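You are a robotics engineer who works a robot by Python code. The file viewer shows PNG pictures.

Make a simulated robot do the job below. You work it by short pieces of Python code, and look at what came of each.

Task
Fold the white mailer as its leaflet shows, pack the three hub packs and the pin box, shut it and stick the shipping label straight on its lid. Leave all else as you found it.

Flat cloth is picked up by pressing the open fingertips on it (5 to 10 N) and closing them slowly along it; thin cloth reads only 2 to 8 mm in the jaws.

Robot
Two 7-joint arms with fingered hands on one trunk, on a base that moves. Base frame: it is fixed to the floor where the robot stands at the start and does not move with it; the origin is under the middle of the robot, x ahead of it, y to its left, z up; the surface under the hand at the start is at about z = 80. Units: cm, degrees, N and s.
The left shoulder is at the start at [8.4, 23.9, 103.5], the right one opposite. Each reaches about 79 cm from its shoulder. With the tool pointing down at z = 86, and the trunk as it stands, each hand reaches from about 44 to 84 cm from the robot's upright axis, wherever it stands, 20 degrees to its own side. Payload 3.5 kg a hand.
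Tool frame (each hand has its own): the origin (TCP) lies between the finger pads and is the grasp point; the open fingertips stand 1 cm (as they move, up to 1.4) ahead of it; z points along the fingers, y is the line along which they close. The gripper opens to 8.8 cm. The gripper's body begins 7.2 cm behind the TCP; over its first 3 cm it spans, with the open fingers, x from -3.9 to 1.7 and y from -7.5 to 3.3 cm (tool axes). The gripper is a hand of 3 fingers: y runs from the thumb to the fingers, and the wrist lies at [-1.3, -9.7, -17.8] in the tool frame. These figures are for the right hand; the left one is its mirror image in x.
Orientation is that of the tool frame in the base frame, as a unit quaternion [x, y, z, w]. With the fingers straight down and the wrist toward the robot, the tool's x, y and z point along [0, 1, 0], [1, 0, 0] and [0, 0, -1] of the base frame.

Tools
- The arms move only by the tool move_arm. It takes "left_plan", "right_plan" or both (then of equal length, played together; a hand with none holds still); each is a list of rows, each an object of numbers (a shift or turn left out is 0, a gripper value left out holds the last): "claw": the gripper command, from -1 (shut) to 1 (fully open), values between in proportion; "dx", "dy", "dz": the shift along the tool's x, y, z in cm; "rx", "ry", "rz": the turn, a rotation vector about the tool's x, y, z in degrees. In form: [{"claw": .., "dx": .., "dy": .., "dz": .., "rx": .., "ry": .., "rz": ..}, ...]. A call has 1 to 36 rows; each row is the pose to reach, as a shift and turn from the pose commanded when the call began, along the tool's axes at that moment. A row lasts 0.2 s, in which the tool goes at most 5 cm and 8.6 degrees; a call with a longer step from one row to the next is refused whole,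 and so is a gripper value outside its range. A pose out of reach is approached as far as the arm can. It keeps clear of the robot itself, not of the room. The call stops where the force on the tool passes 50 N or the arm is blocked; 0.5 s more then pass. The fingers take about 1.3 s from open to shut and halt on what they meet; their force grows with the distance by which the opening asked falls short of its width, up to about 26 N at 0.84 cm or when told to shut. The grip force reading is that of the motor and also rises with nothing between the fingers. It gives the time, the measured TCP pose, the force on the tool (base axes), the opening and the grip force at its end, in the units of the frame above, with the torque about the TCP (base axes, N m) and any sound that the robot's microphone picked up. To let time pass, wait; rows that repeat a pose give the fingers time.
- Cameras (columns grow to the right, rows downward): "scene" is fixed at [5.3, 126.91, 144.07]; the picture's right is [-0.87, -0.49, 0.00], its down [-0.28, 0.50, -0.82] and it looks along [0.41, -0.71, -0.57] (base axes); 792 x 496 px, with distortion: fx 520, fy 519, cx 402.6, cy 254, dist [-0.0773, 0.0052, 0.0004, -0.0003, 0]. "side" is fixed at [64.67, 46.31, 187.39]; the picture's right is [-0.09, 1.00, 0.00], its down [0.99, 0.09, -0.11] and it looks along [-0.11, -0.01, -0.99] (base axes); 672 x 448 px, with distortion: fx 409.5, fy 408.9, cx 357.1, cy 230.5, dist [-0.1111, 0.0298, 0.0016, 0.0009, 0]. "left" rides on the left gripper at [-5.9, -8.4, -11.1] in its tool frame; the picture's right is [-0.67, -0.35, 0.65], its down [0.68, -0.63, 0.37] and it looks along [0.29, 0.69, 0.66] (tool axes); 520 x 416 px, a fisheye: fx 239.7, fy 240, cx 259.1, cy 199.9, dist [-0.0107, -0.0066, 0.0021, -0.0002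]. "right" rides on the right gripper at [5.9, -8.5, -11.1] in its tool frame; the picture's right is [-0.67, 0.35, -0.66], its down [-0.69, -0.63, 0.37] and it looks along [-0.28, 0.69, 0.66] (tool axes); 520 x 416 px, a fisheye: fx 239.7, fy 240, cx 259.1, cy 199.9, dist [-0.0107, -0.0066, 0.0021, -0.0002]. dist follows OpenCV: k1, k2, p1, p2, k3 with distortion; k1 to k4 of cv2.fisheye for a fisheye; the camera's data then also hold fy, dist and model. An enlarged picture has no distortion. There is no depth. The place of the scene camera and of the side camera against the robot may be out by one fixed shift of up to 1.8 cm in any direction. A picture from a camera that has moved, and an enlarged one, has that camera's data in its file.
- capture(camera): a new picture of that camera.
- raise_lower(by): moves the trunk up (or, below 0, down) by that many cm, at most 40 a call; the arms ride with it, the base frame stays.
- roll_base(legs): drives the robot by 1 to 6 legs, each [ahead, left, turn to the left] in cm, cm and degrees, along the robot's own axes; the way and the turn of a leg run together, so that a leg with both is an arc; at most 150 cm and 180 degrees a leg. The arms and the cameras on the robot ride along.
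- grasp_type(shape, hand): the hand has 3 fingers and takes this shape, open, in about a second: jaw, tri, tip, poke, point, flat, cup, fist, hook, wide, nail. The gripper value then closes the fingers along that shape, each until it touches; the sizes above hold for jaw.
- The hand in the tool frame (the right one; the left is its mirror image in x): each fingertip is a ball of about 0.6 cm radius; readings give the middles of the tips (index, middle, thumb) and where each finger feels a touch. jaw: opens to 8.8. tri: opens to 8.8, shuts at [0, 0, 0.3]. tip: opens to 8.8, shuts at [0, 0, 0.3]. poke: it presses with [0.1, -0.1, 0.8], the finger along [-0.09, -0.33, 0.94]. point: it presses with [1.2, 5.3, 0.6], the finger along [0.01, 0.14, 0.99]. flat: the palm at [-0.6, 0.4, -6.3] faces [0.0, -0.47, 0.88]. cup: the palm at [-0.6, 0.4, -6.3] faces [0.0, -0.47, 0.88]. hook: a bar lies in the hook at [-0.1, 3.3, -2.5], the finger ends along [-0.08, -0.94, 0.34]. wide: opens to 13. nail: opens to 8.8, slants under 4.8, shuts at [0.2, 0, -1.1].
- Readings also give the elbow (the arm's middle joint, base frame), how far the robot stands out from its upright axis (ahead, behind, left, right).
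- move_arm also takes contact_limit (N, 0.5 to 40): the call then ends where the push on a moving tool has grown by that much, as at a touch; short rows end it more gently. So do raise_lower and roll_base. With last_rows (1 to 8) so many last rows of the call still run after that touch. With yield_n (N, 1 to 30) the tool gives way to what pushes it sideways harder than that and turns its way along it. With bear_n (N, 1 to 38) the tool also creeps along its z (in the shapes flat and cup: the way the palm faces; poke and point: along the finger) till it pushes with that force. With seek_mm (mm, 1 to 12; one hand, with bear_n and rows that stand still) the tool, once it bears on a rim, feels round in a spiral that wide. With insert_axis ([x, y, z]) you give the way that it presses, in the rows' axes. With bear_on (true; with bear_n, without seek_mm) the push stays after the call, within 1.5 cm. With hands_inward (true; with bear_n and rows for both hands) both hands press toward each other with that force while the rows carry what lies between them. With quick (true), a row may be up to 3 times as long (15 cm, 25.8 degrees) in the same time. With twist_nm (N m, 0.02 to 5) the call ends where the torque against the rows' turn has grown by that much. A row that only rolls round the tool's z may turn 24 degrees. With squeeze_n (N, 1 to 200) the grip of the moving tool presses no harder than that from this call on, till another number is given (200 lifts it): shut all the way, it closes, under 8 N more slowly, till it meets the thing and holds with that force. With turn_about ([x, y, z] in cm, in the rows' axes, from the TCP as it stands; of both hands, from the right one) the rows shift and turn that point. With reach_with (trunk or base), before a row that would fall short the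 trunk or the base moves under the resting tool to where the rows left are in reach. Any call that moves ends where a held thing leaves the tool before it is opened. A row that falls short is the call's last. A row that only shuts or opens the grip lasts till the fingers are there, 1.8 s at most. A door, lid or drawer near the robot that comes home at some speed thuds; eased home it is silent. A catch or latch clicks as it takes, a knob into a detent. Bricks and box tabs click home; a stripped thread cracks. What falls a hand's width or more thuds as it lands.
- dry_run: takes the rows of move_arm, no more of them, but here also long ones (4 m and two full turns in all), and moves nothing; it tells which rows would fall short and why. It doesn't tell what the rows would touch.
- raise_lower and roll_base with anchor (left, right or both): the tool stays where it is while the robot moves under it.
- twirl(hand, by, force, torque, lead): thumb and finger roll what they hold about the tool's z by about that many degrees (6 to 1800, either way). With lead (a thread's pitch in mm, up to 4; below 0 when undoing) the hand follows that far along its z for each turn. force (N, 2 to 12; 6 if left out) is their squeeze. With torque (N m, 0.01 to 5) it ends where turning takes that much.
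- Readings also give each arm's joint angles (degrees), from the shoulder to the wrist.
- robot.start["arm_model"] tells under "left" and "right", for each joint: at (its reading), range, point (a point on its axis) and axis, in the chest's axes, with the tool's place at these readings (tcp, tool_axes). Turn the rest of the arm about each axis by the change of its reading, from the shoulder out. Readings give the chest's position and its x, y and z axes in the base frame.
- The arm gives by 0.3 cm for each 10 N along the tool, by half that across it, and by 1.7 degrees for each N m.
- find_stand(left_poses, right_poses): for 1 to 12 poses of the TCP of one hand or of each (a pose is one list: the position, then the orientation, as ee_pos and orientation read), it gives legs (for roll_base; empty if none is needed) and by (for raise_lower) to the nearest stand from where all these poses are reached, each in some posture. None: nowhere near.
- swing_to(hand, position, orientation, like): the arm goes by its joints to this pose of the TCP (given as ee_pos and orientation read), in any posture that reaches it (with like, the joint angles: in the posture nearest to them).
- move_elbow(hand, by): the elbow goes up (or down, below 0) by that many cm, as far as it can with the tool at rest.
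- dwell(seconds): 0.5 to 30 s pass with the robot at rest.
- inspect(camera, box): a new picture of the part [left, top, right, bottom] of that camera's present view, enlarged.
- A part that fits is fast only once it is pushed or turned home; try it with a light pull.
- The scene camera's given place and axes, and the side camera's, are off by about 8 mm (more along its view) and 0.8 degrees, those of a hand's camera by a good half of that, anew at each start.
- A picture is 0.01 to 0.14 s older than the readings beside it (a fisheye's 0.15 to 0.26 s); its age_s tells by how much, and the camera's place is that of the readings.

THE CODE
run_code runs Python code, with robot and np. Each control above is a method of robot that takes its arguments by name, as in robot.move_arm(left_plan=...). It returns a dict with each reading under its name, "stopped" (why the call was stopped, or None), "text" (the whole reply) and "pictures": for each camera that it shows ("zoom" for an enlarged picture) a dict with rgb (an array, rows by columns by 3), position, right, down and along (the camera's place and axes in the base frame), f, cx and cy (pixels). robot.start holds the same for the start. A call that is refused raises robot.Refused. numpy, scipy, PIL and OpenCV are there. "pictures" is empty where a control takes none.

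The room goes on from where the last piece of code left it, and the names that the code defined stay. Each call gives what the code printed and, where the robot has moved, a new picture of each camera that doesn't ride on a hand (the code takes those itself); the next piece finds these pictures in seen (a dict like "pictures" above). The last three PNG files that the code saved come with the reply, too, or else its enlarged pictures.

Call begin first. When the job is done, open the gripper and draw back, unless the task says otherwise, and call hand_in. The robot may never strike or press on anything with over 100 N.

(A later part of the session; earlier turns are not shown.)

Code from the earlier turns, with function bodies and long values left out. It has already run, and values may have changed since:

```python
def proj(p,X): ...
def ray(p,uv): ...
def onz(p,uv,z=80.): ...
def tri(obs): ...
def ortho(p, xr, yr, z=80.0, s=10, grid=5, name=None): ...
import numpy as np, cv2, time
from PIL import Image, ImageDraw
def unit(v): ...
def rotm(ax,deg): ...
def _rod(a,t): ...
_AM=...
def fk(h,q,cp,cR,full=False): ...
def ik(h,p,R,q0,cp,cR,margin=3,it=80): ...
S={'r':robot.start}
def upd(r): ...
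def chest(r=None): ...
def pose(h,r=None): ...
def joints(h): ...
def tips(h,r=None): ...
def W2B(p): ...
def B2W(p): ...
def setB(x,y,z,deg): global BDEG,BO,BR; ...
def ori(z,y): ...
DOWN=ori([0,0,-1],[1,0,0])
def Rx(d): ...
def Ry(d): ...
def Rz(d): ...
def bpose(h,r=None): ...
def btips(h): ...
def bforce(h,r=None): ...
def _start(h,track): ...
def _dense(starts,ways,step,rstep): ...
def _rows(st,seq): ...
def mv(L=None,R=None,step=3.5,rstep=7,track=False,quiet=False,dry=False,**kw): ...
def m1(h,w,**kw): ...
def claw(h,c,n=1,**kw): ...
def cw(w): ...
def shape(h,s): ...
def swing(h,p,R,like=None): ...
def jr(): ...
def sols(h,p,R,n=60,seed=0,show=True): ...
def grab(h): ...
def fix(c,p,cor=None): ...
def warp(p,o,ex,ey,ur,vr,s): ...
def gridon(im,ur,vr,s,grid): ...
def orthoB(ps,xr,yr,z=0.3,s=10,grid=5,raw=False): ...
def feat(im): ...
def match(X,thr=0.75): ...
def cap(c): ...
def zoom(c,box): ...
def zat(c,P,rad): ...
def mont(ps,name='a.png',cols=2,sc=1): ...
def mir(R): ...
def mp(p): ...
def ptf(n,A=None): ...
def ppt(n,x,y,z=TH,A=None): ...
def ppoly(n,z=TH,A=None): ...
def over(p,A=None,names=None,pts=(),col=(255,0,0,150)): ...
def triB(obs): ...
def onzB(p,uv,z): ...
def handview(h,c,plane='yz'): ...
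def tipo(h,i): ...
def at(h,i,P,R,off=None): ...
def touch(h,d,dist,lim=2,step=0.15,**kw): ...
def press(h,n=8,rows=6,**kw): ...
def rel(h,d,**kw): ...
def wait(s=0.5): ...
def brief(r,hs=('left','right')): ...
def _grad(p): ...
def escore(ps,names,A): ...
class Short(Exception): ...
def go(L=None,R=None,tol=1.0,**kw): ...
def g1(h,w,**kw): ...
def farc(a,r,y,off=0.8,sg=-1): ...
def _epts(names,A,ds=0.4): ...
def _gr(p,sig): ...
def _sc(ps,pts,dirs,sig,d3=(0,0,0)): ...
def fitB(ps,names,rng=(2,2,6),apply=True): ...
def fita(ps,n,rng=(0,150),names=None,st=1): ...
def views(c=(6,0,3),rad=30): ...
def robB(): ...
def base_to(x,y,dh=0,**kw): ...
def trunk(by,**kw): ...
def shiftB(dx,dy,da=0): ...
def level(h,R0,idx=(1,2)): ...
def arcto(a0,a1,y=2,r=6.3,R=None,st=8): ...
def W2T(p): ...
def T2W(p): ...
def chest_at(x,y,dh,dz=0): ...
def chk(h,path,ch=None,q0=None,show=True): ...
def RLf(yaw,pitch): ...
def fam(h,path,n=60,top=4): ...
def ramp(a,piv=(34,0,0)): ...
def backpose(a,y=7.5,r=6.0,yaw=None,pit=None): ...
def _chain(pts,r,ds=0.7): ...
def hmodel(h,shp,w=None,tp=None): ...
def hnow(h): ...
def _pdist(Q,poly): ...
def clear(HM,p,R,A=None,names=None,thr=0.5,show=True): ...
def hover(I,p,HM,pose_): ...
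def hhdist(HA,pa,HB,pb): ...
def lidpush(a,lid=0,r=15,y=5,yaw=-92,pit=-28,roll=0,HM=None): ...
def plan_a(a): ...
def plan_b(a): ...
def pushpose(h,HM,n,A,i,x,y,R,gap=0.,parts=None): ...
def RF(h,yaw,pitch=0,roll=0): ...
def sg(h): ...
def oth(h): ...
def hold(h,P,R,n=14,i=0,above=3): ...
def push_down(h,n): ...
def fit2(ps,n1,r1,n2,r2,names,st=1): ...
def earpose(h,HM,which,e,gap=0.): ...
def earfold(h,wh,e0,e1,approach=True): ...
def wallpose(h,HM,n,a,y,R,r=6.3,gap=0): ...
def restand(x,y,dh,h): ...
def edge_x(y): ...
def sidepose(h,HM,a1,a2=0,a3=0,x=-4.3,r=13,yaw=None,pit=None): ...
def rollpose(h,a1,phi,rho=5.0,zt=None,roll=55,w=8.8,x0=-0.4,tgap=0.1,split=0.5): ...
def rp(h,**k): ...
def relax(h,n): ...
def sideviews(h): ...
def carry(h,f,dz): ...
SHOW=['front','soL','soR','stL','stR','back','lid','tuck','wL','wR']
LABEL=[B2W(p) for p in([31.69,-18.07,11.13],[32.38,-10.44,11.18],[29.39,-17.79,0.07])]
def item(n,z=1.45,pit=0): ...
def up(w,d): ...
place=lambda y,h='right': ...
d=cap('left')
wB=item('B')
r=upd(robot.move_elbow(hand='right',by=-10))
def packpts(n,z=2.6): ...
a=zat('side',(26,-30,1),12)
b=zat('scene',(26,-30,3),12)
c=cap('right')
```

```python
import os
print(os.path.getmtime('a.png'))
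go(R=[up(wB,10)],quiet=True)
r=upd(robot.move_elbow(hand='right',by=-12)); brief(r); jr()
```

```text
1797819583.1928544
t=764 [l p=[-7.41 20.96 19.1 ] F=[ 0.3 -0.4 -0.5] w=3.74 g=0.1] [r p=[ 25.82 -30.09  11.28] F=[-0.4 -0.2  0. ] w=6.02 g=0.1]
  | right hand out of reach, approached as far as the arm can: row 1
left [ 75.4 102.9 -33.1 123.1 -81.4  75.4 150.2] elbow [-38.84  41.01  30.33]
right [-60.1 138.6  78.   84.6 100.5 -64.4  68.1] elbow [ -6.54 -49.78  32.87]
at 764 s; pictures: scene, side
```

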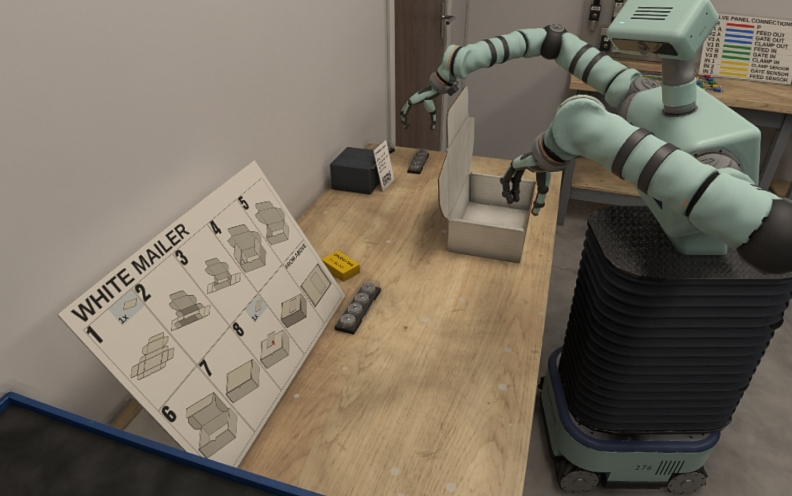

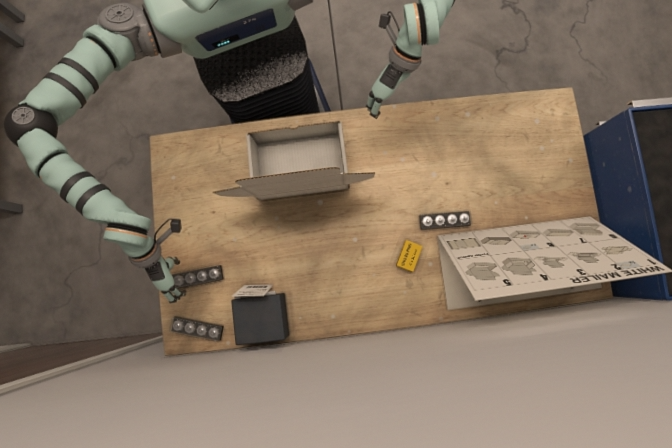

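```python
def swingsim(h,q0,q1,ch=None):
    cp,cR=ch or chest(); out=[]
    for t in np.linspace(0,1,9):
        q=q0+(q1-q0)*t; p,R,pts,ax=fk(h,q,cp,cR,True); print('   ',W2B(p).round(1),'elbow',W2B(pts[3]).round(0),'wrist',W2B(pts[5]).round(0))
w=((8,-36,16),Rz(15)@DOWN)
qa=chk('right',[((18,-32,13),wB[1]),w])[-1][2]
qb=chk('right',[w],q0=[85,100,-51,131,103,-90,94])[-1][2]
swingsim('right',qa,qb)
print(_AM['right']['rng'], os.getcwd())
Image.open('a.png').save('c.png')
```

```text
e=0.0 mg=12 [-54. 126.  77. 106.  98. -72.  80.] elbow [-11. -55.  33.] wrist [  8. -34.  31.]
  e=0.0 mg=17 [-49. 105.  82. 126. 108. -78.  67.] elbow [-19. -62.  31.] wrist [ -1. -40.  34.]
  e=0.0 mg=12 [ 81. 119. -50. 132. 110. -69.  64.] elbow [-21. -61.  34.] wrist [ -1. -40.  34.]
    [  8. -36.  16.] elbow [-19. -62.  31.] wrist [ -1. -40.  34.]
    [  7.8 -34.4  15. ] elbow [-18. -61.  31.] wrist [ -1. -39.  33.]
    [  7.7 -33.2  14.4] elbow [-17. -61.  31.] wrist [ -1. -37.  32.]
    [  7.8 -32.6  14.1] elbow [-17. -60.  32.] wrist [ -0. -37.  32.]
    [  7.9 -32.6  14.2] elbow [-17. -60.  33.] wrist [ -0. -36.  32.]
    [  8.1 -33.1  14.5] elbow [-17. -60.  34.] wrist [ -0. -36.  33.]
    [  8.2 -34.   15. ] elbow [-18. -60.  34.] wrist [ -0. -37.  33.]
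    [  8.2 -35.1  15.6] elbow [-19. -60.  34.] wrist [ -1. -38.  34.]
    [  8. -36.  16.] elbow [-21. -61.  34.] wrist [ -1. -40.  34.]
[[ -66.  170.]
 [ -23.  147.]
 [-147.  147.]
 [   2.  144.]
 [-164.  164.]
 [-164.  164.]
 [-172.  172.]] /workdir/runs/start0
at 764 s; pictures: none, as the robot has not moved
```

View /workdir/runs/start0/a.png

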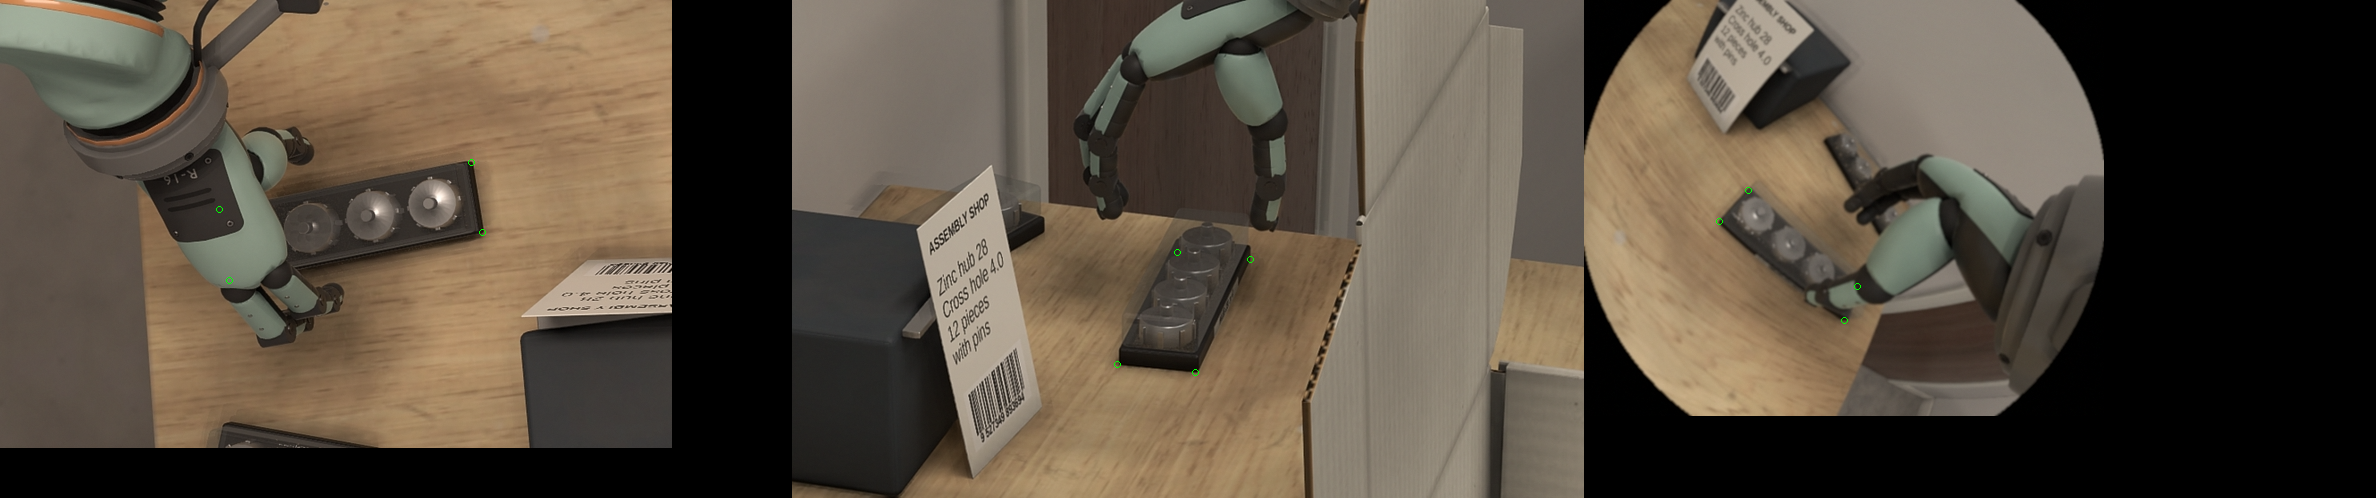

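```python
go(R=[((18,-32,13),wB[1]),w],quiet=True); jr()
qb=chk('right',[w],q0=[85,100,-51,131,103,-90,94],show=False)[-1][2]
swingsim('right',joints('right'),qb)
swing('right',w[0],w[1],like=qb); jr()
chk('right',[((14,-33,14),wB[1]),((20,-31,12),wB[1]),up(wB,10),up(wB,5),wB]);
```

```text
left [ 75.4 102.6 -33.2 122.9 -81.6  75.5 150.2] elbow [-38.89  41.27  30.65]
right [-37.4 104.1  72.2 126.1 108.9 -79.8  68.3] elbow [-19.35 -61.52  30.68]
    [  7.8 -36.1  16.2] elbow [-19. -62.  30.] wrist [ -1. -40.  34.]
    [  7.8 -34.4  15.3] elbow [-18. -61.  30.] wrist [ -1. -38.  33.]
    [  7.7 -33.3  14.7] elbow [-17. -61.  31.] wrist [ -1. -37.  33.]
    [  7.8 -32.8  14.5] elbow [-17. -60.  32.] wrist [ -0. -37.  33.]
    [  8.  -32.8  14.5] elbow [-17. -60.  33.] wrist [ -0. -36.  33.]
    [  8.1 -33.3  14.8] elbow [-17. -60.  33.] wrist [ -0. -37.  33.]
    [  8.2 -34.1  15.2] elbow [-18. -60.  34.] wrist [ -0. -37.  33.]
    [  8.2 -35.1  15.7] elbow [-19. -60.  34.] wrist [ -1. -38.  34.]
    [  8. -36.  16.] elbow [-21. -61.  34.] wrist [ -1. -40.  34.]
t=770 [r p=[  8.08 -36.13  16.03] F=[ 0.6 -0.2 -0.6] w=6.02 g=0.0]
left [ 62.4  96.9 -24.8 122.6 -88.   76.  151.1] elbow [-38.76  41.52  30.57]
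right [-67.5 106.2  91.3 125.6 100.8 -69.6  66.3] elbow [-20.36 -61.31  34.64]
  e=0.0 mg=3 [-63. 122.  83. 114.  94. -73.  84.] elbow [-13. -57.  35.] wrist [  4. -35.  32.]
  e=0.0 mg=3 [-63. 133.  77.  99.  93. -65.  79.] elbow [ -9. -53.  35.] wrist [ 10. -33.  30.]
  e=0.0 mg=3 [-63. 144.  73.  81.  99. -58.  67.] elbow [ -6. -48.  35.] wrist [ 16. -32.  29.]
  e=0.9 mg=3 [-63. 144.  64.  84.  92. -47.  72.] elbow [ -6. -48.  34.] wrist [ 16. -33.  24.]
  e=2.7 mg=3 [-63. 144.  56.  88.  80. -36.  81.] elbow [ -6. -49.  34.] wrist [ 14. -34.  20.]
at 769 s; pictures: scene, side
```

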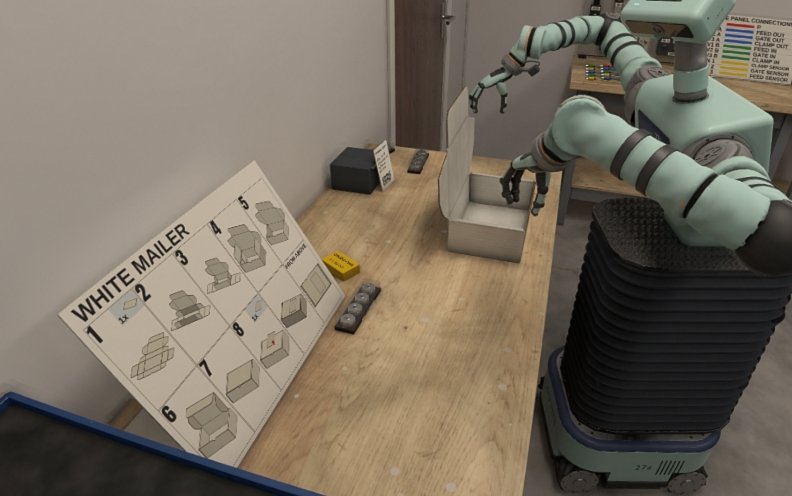

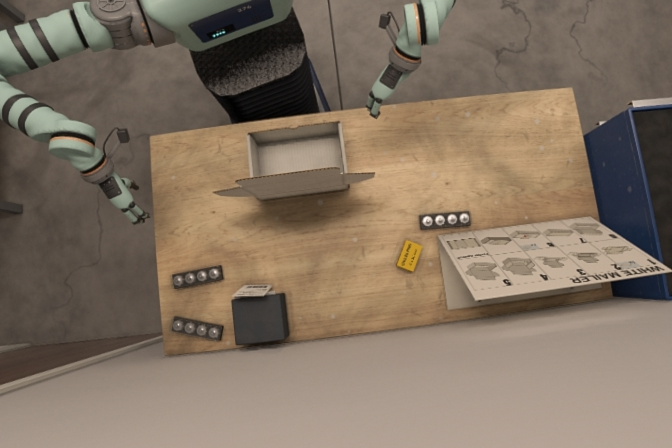

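```python
print(S['r']['text'])
print(W2B(chest()[0]), (BR.T@chest()[1]).round(2))
w2=((16,-35,15),Rz(10)@DOWN)
qb=chk('right',[w2],q0=[87,88,-52,112,97,-89,85])[-1][2]
swingsim('right',joints('right'),qb)
```

```text
clock: 769.5
left_ee_pos: [25.45, 48.16, 99.02]
left_orientation: [0.857, 0.515, 0.0, 0.0]
left_wrist_force: [0.9, -0.1, -0.6]
left_moment: [0.02, 0.03, -0.02]
left_width: 3.74
left_finger_force: 0.2
left_shape: jaw
left_fingertips: [[-0.53, 2.53, 0.39], [1.01, 2.56, 0.34], [-0.01, -2.47, 0.32]]
left_joint angles: [62.4, 96.9, -24.8, 122.6, -88.0, 76.0, 151.1]
left_elbow: [-9.9, 61.26, 110.57]
right_ee_pos: [53.16, -3.91, 96.03]
right_orientation: [0.514, 0.858, 0.0, 0.001]
right_wrist_force: [0.6, -0.1, -0.6]
right_moment: [0.01, -0.05, -0.01]
right_width: 6.02
right_finger_force: 0.0
right_shape: jaw
right_fingertips: [[0.46, 3.63, 0.22], [-0.85, 3.52, 0.45], [-0.03, -3.56, 0.3]]
right_joint angles: [-67.5, 106.2, 91.3, 125.6, 100.8, -69.6, 66.3]
right_elbow: [31.09, -34.83, 114.64]
trunk travel left (down, up): [-13.6, 31.9]
robot x, y, heading: [-3.47, 6.11, 27.2]
stands out: [51.8, 26.4, 58.9, 59.7]
chest position: [1.21, 8.31, 105.09]
chest axes: [[0.8568, 0.441, -0.2672], [-0.4576, 0.8891, 0.0001], [0.2377, 0.1222, 0.9636]]
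[-39.81 -12.57  25.09] [[ 0.93 -0.25  0.26]
 [ 0.24  0.97  0.07]
 [-0.27  0.    0.96]]
  e=0.0 mg=28 [ 76.  99. -51. 116.  98. -76.  71.] elbow [-13. -59.  32.] wrist [  7. -38.  33.]
    [  7.7 -36.3  16.2] elbow [-20. -62.  35.] wrist [ -1. -40.  34.]
    [  8.6 -37.6  15.9] elbow [-20. -62.  34.] wrist [ -1. -41.  34.]
    [  9.5 -38.4  15.4] elbow [-20. -62.  33.] wrist [ -0. -42.  33.]
    [ 10.5 -38.8  14.9] elbow [-20. -62.  32.] wrist [  1. -42.  32.]
    [ 11.7 -38.6  14.4] elbow [-18. -62.  31.] wrist [  2. -42.  32.]
    [ 12.8 -38.   14.1] elbow [-17. -62.  30.] wrist [  3. -42.  32.]
    [ 13.9 -37.   14. ] elbow [-16. -61.  30.] wrist [  5. -41.  32.]
    [ 15.  -35.9  14.3] elbow [-14. -60.  31.] wrist [  6. -39.  32.]
    [ 16. -35.  15.] elbow [-13. -59.  32.] wrist [  7. -38.  33.]
at 769 s; pictures: none, as the robot has not moved
```

```python
try:
    swing('right',w2[0],w2[1],like=qb); jr(); print(W2B(chest()[0]))
except robot.Refused as e: print('refused',e)
chk('right',[((20,-31,12),wB[1]),up(wB,10),up(wB,5),wB]);
```

```text
t=773 [r p=[ 15.96 -35.12  14.92] F=[0.5 0.3 0.3] w=6.02 g=0.0]
left [ 62.6  97.1 -24.6 122.6 -87.8  76.2 151.1] elbow [-38.86  41.84  30.29]
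right [ 73.   99.5 -47.3 116.5  98.9 -76.9  70.8] elbow [-13.   -59.21  31.39]
[-39.69 -12.38  24.89]
  e=0.0 mg=35 [ 76.  84. -50. 109.  91. -87.  83.] elbow [ -7. -56.  27.] wrist [ 10. -33.  30.]
  e=0.0 mg=52 [ 79.  74. -51.  92.  88. -86.  74.] elbow [ -4. -52.  25.] wrist [ 16. -32.  29.]
  e=0.0 mg=51 [ 74.  72. -52.  93.  81. -80.  75.] elbow [ -4. -52.  23.] wrist [ 16. -32.  24.]
  e=0.0 mg=52 [ 69.  70. -53.  92.  75. -75.  75.] elbow [ -4. -52.  21.] wrist [ 16. -32.  19.]
at 773 s; pictures: scene, side
```

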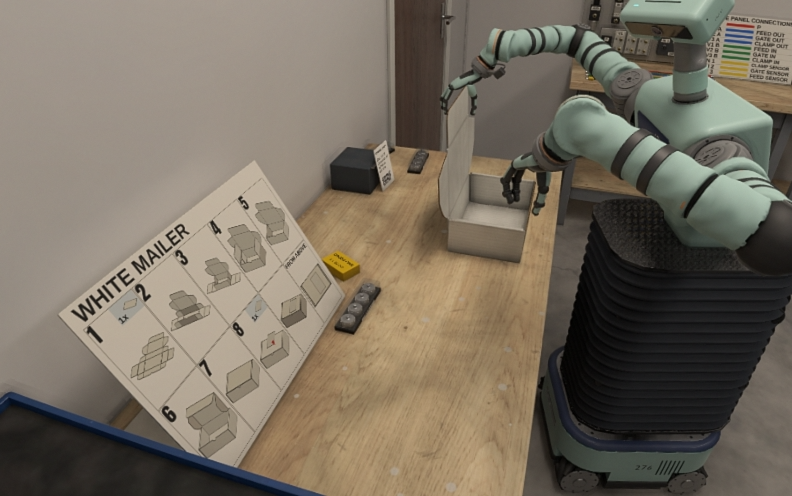

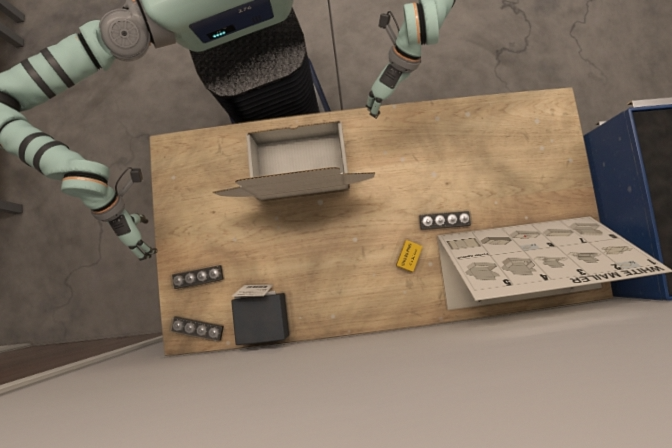

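```python
wB=item('B'); pl=place(-6.3,'right')
def Yw(a): return Rz(a)@DOWN
path=[up(wB,10),wB,up(wB,7),((17,-29,9),Yw(25)),((8,-29,10),Yw(55)),((0,-26,11.5),Yw(90)),((-0.4,-15,11.5),Yw(90)),((-0.2,-6.3,11.5),Yw(90)),((0.1,-6.3,6),Yw(90)),pl]
chk('right',path)
HM=hmodel('right','jaw',5.0)
for p_ in path[4:]: clear(HM,np.array(p_[0],float),p_[1],thr=2.0)
go(R=[((20,-31,12),wB[1]),up(wB,6)+(cw(5.6),)],quiet=True)
go(R=[wB],step=1.0,contact_limit=5); print(btips('right'))
```

```text
e=0.0 mg=52 [ 79.  74. -51.  92.  88. -86.  74.] elbow [ -4. -52.  25.] wrist [ 16. -32.  29.]
  e=0.0 mg=52 [ 70.  70. -54.  92.  75. -75.  75.] elbow [ -4. -52.  21.] wrist [ 16. -32.  19.]
  e=0.0 mg=51 [ 76.  73. -52.  93.  84. -83.  75.] elbow [ -4. -52.  24.] wrist [ 16. -32.  26.]
  e=0.0 mg=31 [ 67.  86. -46. 113.  91. -71.  59.] elbow [ -9. -57.  26.] wrist [  9. -34.  27.]
  e=0.0 mg=19 [ 58. 101. -40. 125. 112. -55.  18.] elbow [-14. -60.  30.] wrist [  3. -38.  28.]
  e=0.0 mg=14 [ 58. 100. -36. 130. 138. -63. -16.] elbow [-14. -60.  30.] wrist [  1. -36.  29.]
  e=0.0 mg=16 [ 76.  75. -46. 128. 119. -73.  15.] elbow [ -4. -53.  25.] wrist [  1. -25.  29.]
  e=0.0 mg=24 [ 86.  57. -53. 120. 110. -76.  26.] elbow [  0. -44.  23.] wrist [  1. -16.  29.]
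  e=0.0 mg=24 [ 78.  55. -55. 120. 102. -73.  23.] elbow [ -0. -44.  20.] wrist [  1. -16.  24.]
  e=0.0 mg=26 [ 73.  53. -57. 118.  96. -70.  20.] elbow [ -1. -45.  17.] wrist [  2. -16.  20.]
    
    
    
    
    feR:thumb 1.5, beR:thumb 1.5, soR:thumb 1.6, stR:thumb 1.0, siR:thumb 0.9
    base:middle 0.7, feR:thumb 1.2, beR:thumb 1.1, soR:thumb 1.4, stR:thumb 1.3, siR:thumb 0.7, table:middle 1.0
t=778 [r p=[ 25.85 -29.9    1.44] F=[ 0.3  0.3 -0.2] w=5.69 g=0.1]
[[ 29.13 -29.25   1.12]
 [ 29.35 -30.57   1.  ]
 [ 22.34 -30.17   1.15]]
at 777 s; pictures: scene, side
```

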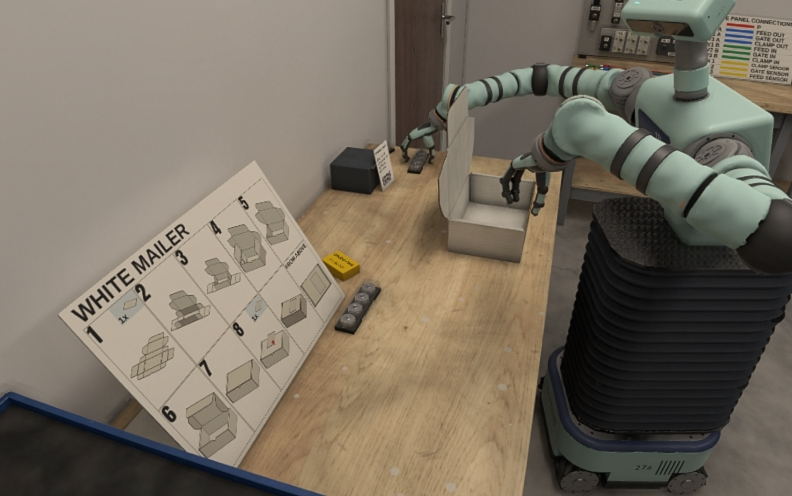

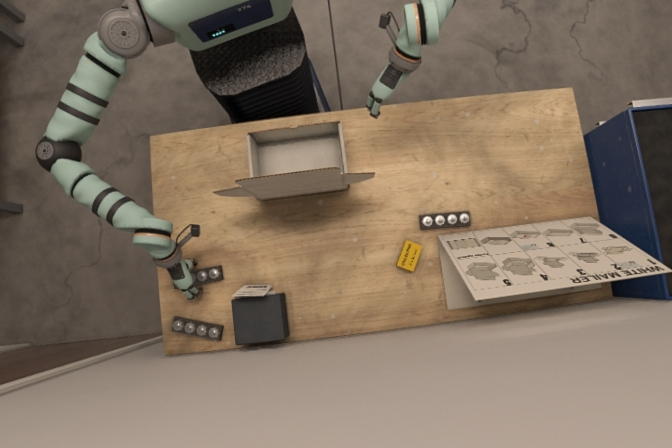

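```python
r=claw('right',-1,2,squeeze_n=16); brief(r,['right']); print(btips('right'))
p0,R0=bpose('right')
go(R=[(p0+[0,0,3],R0)],step=0.8); print(btips('right'),S['r']['right_moment'])
a=zat('side',(26,-30,3),10); b=zat('scene',(26,-30,4),10)
mont([a,b],'a.png',cols=2)
```

```text
t=779 [r p=[ 25.97 -29.84   1.56] F=[-0.6  0.4  1.8] w=3.03 g=15.6]
  | right_touch: [[0.56, 1.71, 0.37], [-0.91, 1.72, 0.51], [-0.03, -2.0, 0.34]]
[[ 27.93 -29.26   1.29]
 [ 27.97 -30.6    1.3 ]
 [ 23.56 -29.99   1.41]]
t=780 [r p=[ 25.91 -29.82   4.44] F=[-0.3  0.4 -1.2] w=2.81 g=16.2]
  | right_touch: [[0.47, 1.66, 0.39], [-1.02, 1.64, 0.51], [-0.02, -1.98, 0.26]]
[[ 27.77 -29.21   4.08]
 [ 27.98 -30.74   4.15]
 [ 23.53 -29.95   4.1 ]] [0.0, -0.01, 0.01]
at 780 s; pictures: scene, side, a.png
```

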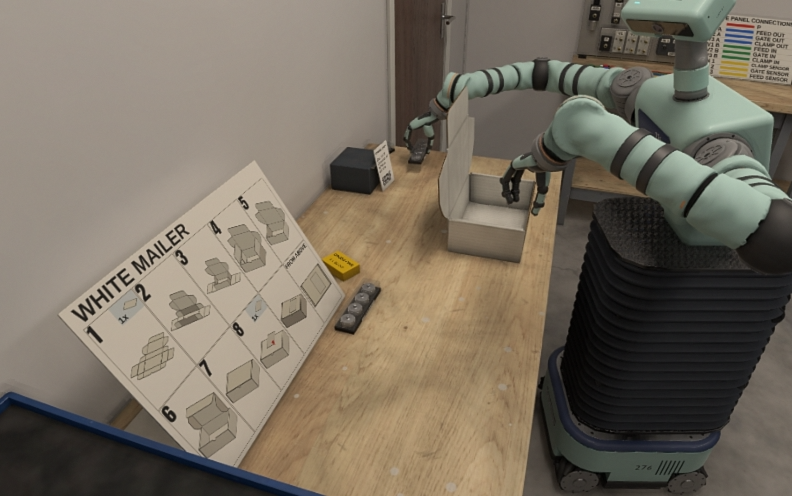

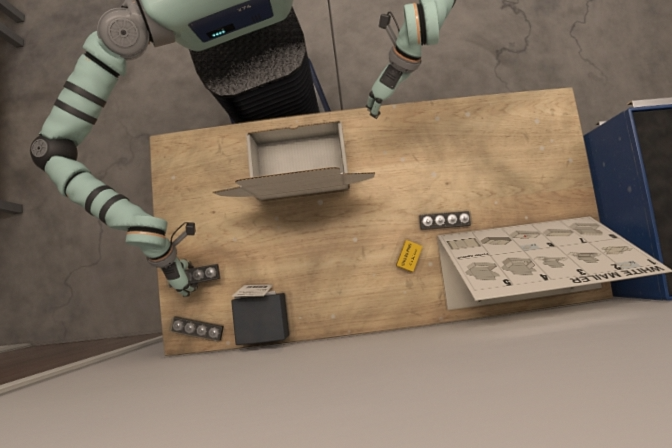

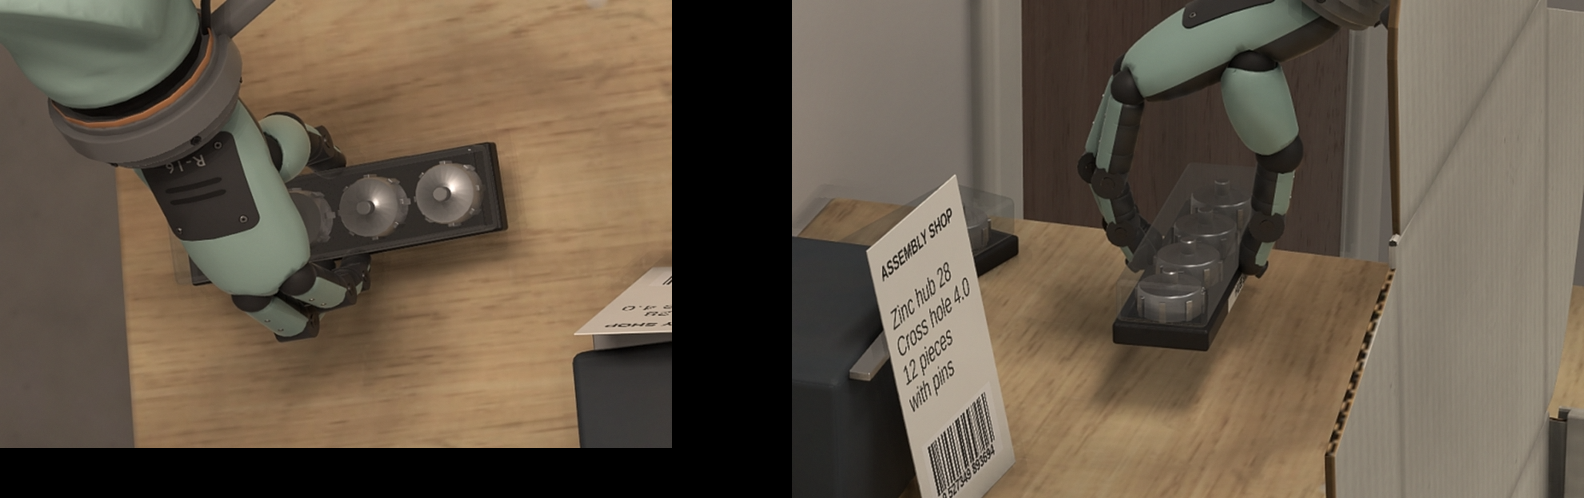

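```python
path=[up(wB,7),((17,-29,9.5),Yw(25)),((8,-29,10.5),Yw(55)),((0,-26,12),Yw(90)),((-0.4,-15,12),Yw(90)),((-0.2,-6.3,12),Yw(90))]
go(R=path,step=2.2,rstep=6); jr(); print(btips('right'))
def heldpts(h,dz=1.5,L=6.6,W=1.85,H=2.6):
    p,R=bpose(h); return [p+R@np.array([a*L,b*W-0.15,dz-z]) for a in(-1,1) for b in(-1,1) for z in (0,)]
a=zat('side',(0,-5,8),16); b=zat('scene',(0,-5,8),14); c=cap('right'); d=cap('left')
P=heldpts('right')
mont([over(a,names=SHOW,pts=P),over(b,names=SHOW,pts=P)],'a.png',cols=2); mont([over(c,names=[],pts=P),over(d,names=[],pts=P)],'b.png',sc=1.5)
```

```text
t=786 [r p=[-0.18 -6.33 11.99] F=[ 0.1  0.6 -1.3] w=2.82 g=15.5]
  | right_touch: [[0.51, 1.72, 0.32], [-1.14, 1.66, 0.87], [-0.03, -2.07, 0.34]]
left [ 62.9  97.6 -24.1 122.8 -87.3  76.4 151.1] elbow [-38.58  41.34  30.34]
right [ 89.6  59.7 -56.1 120.8 111.5 -73.5  26.7] elbow [  0.13 -44.6   25.07]
[[-0.6  -4.27 11.64]
 [ 0.78 -4.48 11.7 ]
 [-0.14 -8.63 11.82]]
at 787 s; pictures: scene, side, a.png, b.png
```

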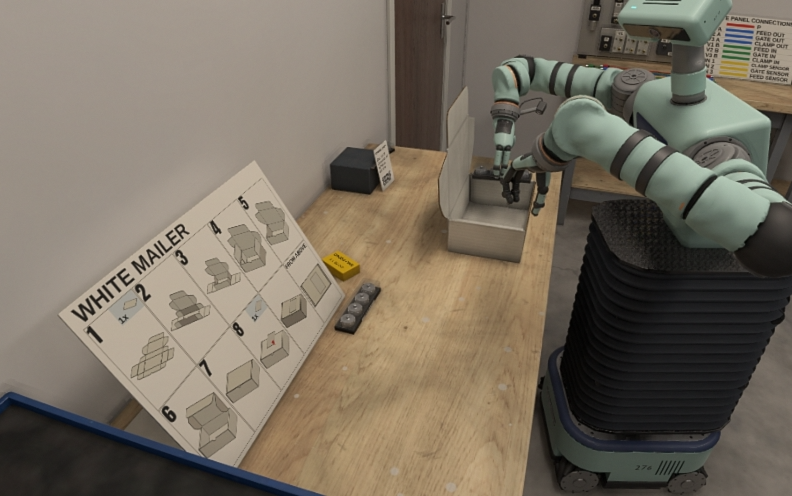

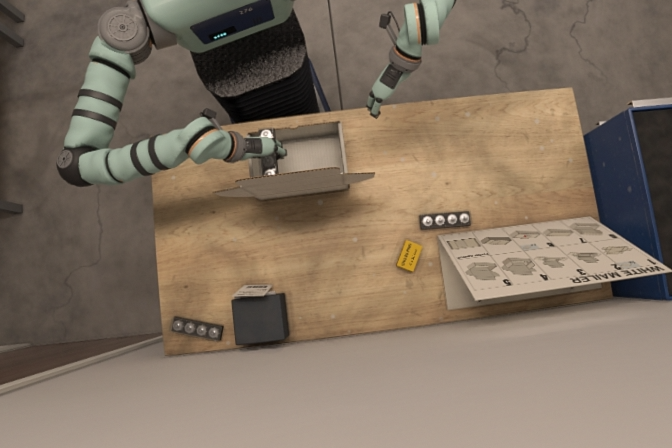

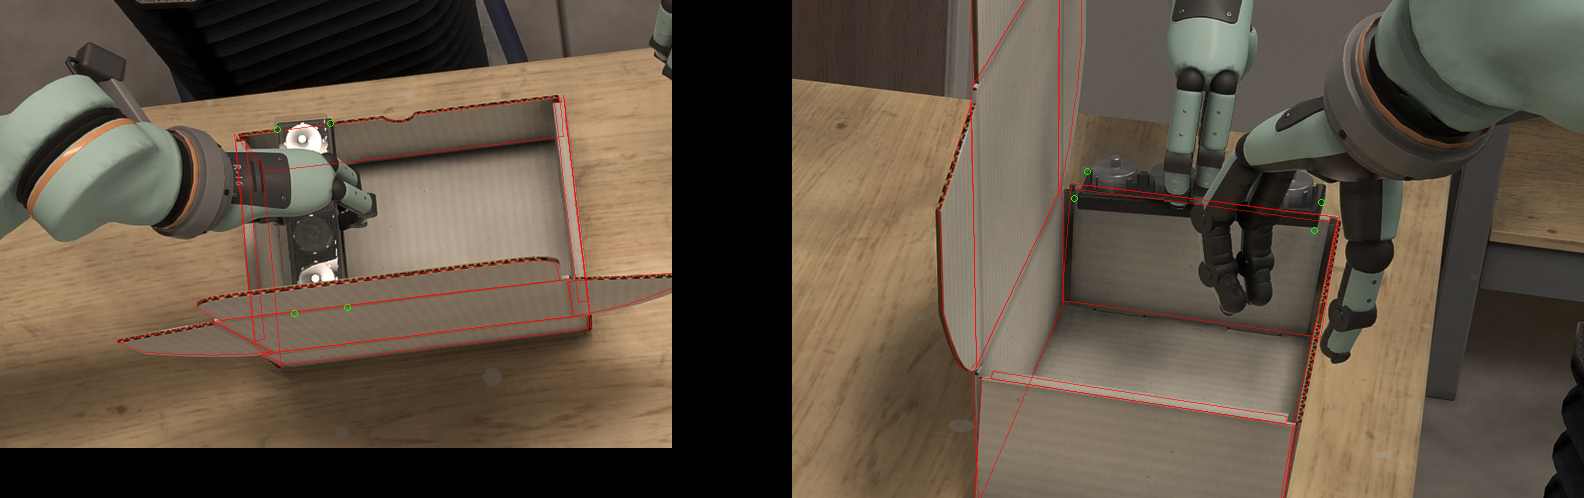

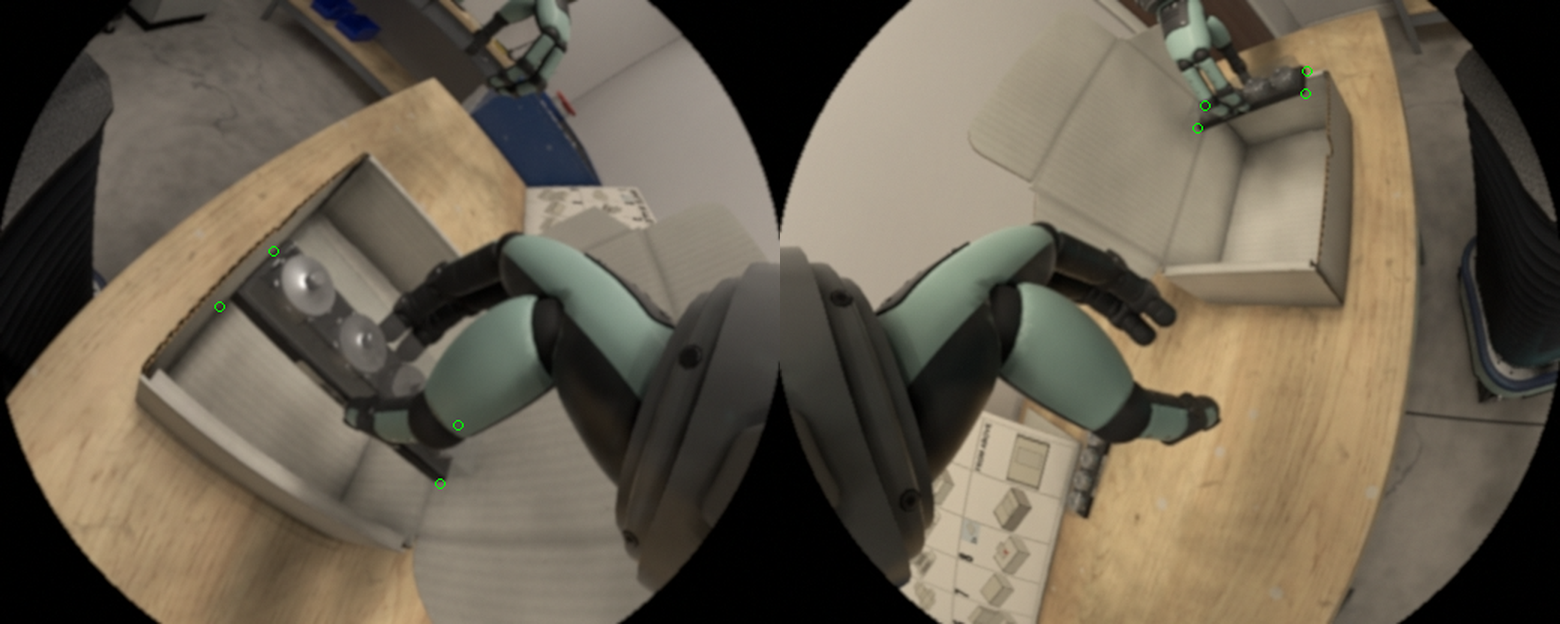

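```python
go(R=[((0.05,-6.3,10),Yw(90)),((0.1,-6.3,5),Yw(90)),((0.35,-6.3,3),Yw(90))],step=0.5,contact_limit=2.5)
r=touch('right',(0,0,-1),2.0,lim=2.5,step=0.15); brief(r,['right']); print(btips('right'))
c=cap('right'); a=zat('side',(0,-3,4),14)
mont([over(a,names=[],pts=heldpts('right')),over(c,names=[],pts=heldpts('right'))],'a.png')
```

```text
t=791 [r p=[ 0.38 -6.22  3.06] F=[ 0.4  0.2 -1.1] w=2.82 g=16.1]
  | right_touch: [[0.47, 1.77, 0.29], [-1.07, 1.67, 0.95], [0.01, -2.03, 0.28]]
t=794 STOP: stopped in row 10 (right hand): the force on the tool changed by as much as was asked; the commanded pose now  [r p=[ 0.37 -6.21  1.9 ] F=[-0.3  0.1 -1. ] w=2.83 g=15.7]
  | right_touch: [[0.43, 1.64, 0.26], [-1.01, 1.63, 0.82], [0.12, -2.02, 0.33]]
t=794 STOP: stopped in row 10 (right hand): the force on the tool changed by as much as was asked; the commanded pose now  [r p=[ 0.37 -6.21  1.9 ] F=[-0.3  0.1 -1. ] w=2.83 g=15.7]
  | right_touch: [[0.43, 1.64, 0.26], [-1.01, 1.63, 0.82], [0.12, -2.02, 0.33]]
[[-0.11 -4.25  1.58]
 [ 1.27 -4.39  1.57]
 [ 0.32 -8.66  1.56]]
at 794 s; pictures: scene, side, a.png
```

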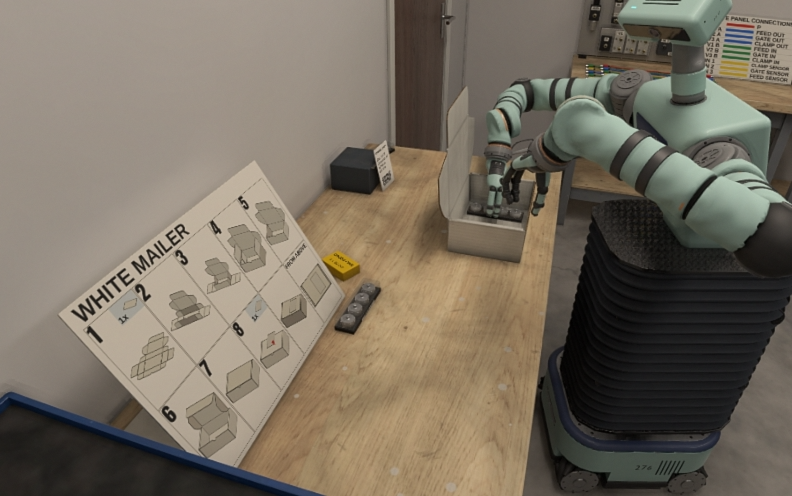

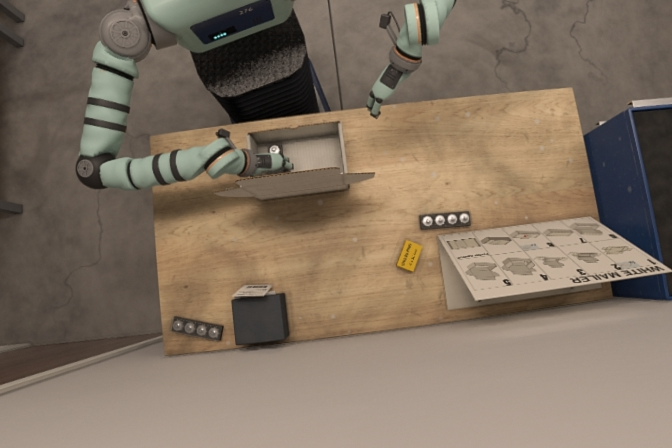

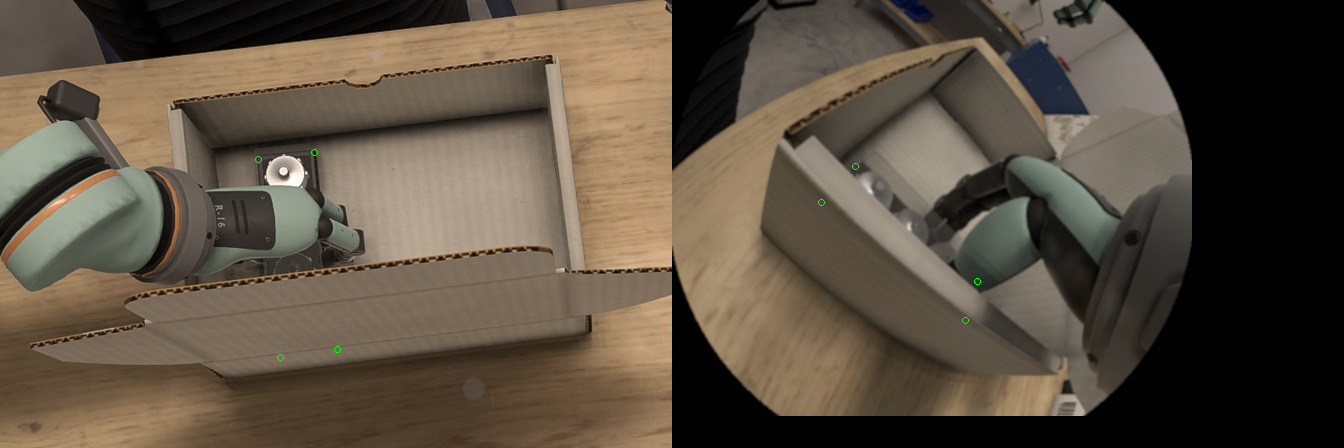

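```python
rel('right',(0,0,-0.1),quiet=True); print(bforce('right',wait(0.5)))
r=claw('right',cw(4.5),2); brief(r,['right'])
p0,R0=bpose('right')
go(R=[(p0+[0,0.15,3],R0),((0.3,-6,11.5),R0)],step=1.2,contact_limit=4)
wC=item('C'); wC=(wC[0]+wC[1][:,0]*(-0.0),wC[1])
print(wC)
path=[((0,-15,11.5),Yw(90)),((2,-26,11),Yw(90)),((11,-29,10),Yw(55)),((20,-30,9),Yw(20)),((30,-31,9),wC[1]),up(wC,7),wC]
chk('right',path)
HM=hmodel('right','jaw',5.2); Lb=W2B(np.array(LABEL)); print(Lb)
def labeldist(HM,p,R):
    X=HM[0][:,:3]@R.T+p; a,b,c=Lb[0],Lb[1],Lb[2]
    G=np.array([a+(b-a)*u+(c-a)*v for u in np.linspace(0,1,9) for v in np.linspace(0,1,12)])
    d=np.linalg.norm(X[:,None]-G[None],axis=2).min(1)-HM[0][:,3]; k=d.argmin(); return round(d[k],1),HM[1][k]
for p_ in path[3:]: print(labeldist(HM,np.array(p_[0],float),p_[1]), (HM[0][:,:3]@p_[1].T+p_[0])[:,0].max()+0.7)
go(R=path[:4],step=3); jr()
a=zat('side',(0,-3,4),14); b=zat('side',(39,-30,1),11); mont([a,over(b,names=[],pts=packpts('C'))],'a.png')
```

```text
[-0.14 -0.17  1.4 ]
t=796 [r p=[ 0.54 -6.06  1.74] F=[ 0.1 -0.4  0.8] w=4.44 g=0.1]
t=800 [r p=[ 0.13 -6.27 11.66] F=[-0.1 -0.6  0.2] w=4.39 g=0.0]
(array([ 39.1 , -31.2 ,   1.45]), array([[ 0.29,  0.96,  0.  ],
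       [ 0.96, -0.29,  0.  ],
       [ 0.  ,  0.  , -1.  ]]))
  e=0.0 mg=16 [ 80.  76. -50. 128. 120. -70.  13.] elbow [ -4. -53.  26.] wrist [  1. -25.  29.]
  e=0.0 mg=18 [ 63.  98. -41. 126. 138. -65. -17.] elbow [-13. -60.  30.] wrist [  3. -36.  29.]
  e=0.0 mg=26 [ 65.  97. -46. 118. 114. -57.  15.] elbow [-12. -59.  29.] wrist [  6. -38.  28.]
  e=0.0 mg=37 [ 74.  85. -53. 107.  90. -71.  61.] elbow [ -8. -56.  27.] wrist [ 11. -35.  27.]
  e=0.0 mg=63 [ 86.  67. -60.  81.  83. -93.  94.] elbow [ -1. -48.  25.] wrist [ 20. -29.  27.]
  e=0.0 mg=35 [ 94.  48. -59.  37.  78. -79.  66.] elbow [  2. -38.  24.] wrist [ 29. -30.  26.]
  e=0.0 mg=32 [ 88.  45. -61.  34.  74. -70.  65.] elbow [  2. -38.  21.] wrist [ 29. -30.  19.]
[[ 31.69 -18.07  11.13]
 [ 32.38 -10.44  11.18]
 [ 29.39 -17.79   0.07]]
(np.float64(12.8), np.str_('index')) 25.044225068278028
(np.float64(11.9), np.str_('cam')) 34.55565852135718
(np.float64(8.5), np.str_('cam')) 43.65565852135718
(np.float64(3.4), np.str_('cam')) 43.65565852135718
t=804 [r p=[ 19.74 -30.01   8.93] F=[-1.   0.6  0. ] w=4.39 g=0.1]
left [ 62.9  97.6 -24.1 122.7 -87.3  76.4 151.1] elbow [-38.58  41.34  30.34]
right [ 72.4  85.8 -51.  108.3  90.5 -71.5  61.4] elbow [ -7.82 -56.56  26.63]
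at 804 s; pictures: scene, side, a.png
```

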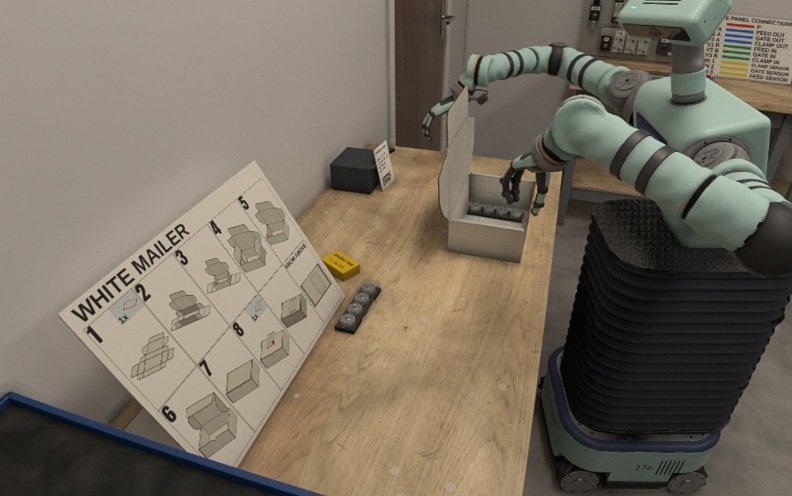

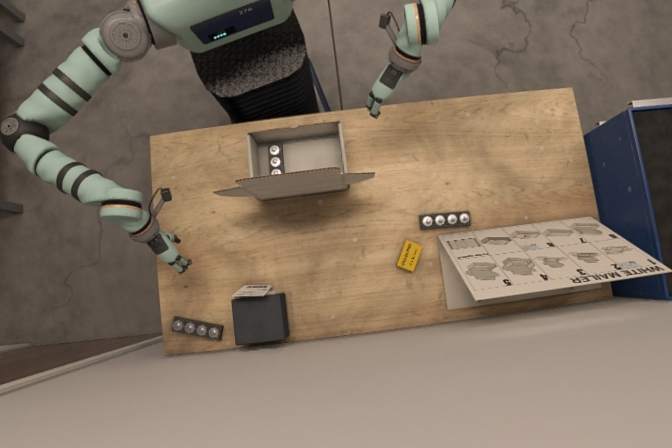

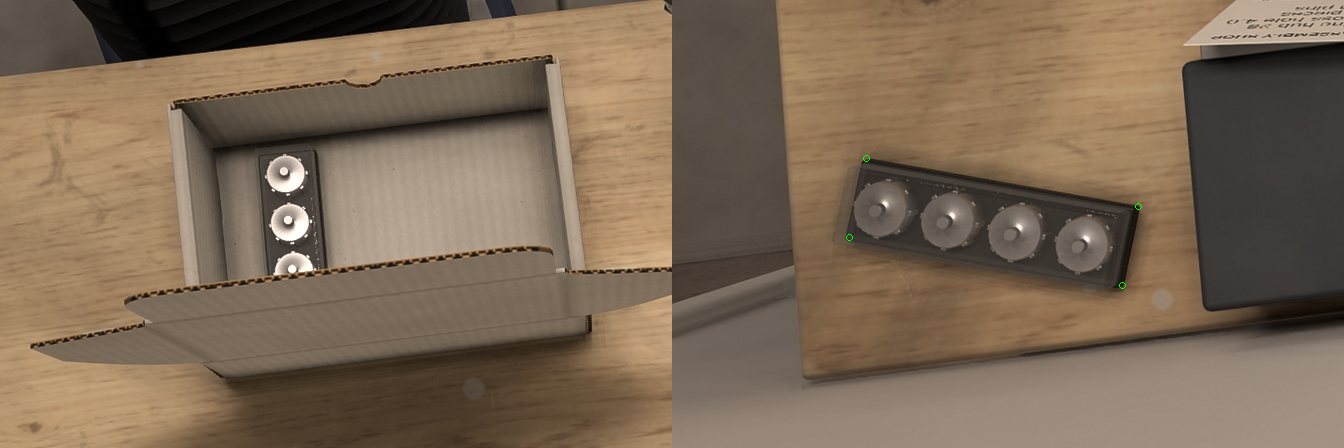

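```python
go(R=[((30,-31.5,9),wC[1],cw(5.0)),up(wC,7)],step=2.5,quiet=True)
go(R=[up(wC,3)],step=0.8,contact_limit=4); print(btips('right')); jr()
HM=hnow('right')
a=zat('side',(35,-25,6),14); b=zat('scene',(35,-25,7),13)
mont([hover(over(a,names=[],pts=packpts('C')),a,HM,bpose('right')),b],'a.png')
```

```text
t=809 [r p=[ 39.29 -31.22   4.41] F=[-0.1  0.2  0.8] w=4.93 g=0.0]
[[ 42.49 -31.64   4.13]
 [ 41.94 -33.04   4.09]
 [ 36.26 -30.3    4.1 ]]
left [ 62.8  97.7 -24.  122.8 -87.2  76.3 151.1] elbow [-38.6   41.48  30.34]
right [ 89.6  46.7 -57.3  37.9  74.2 -75.5  66.6] elbow [  1.77 -38.18  22.45]
at 809 s; pictures: scene, side, a.png
```

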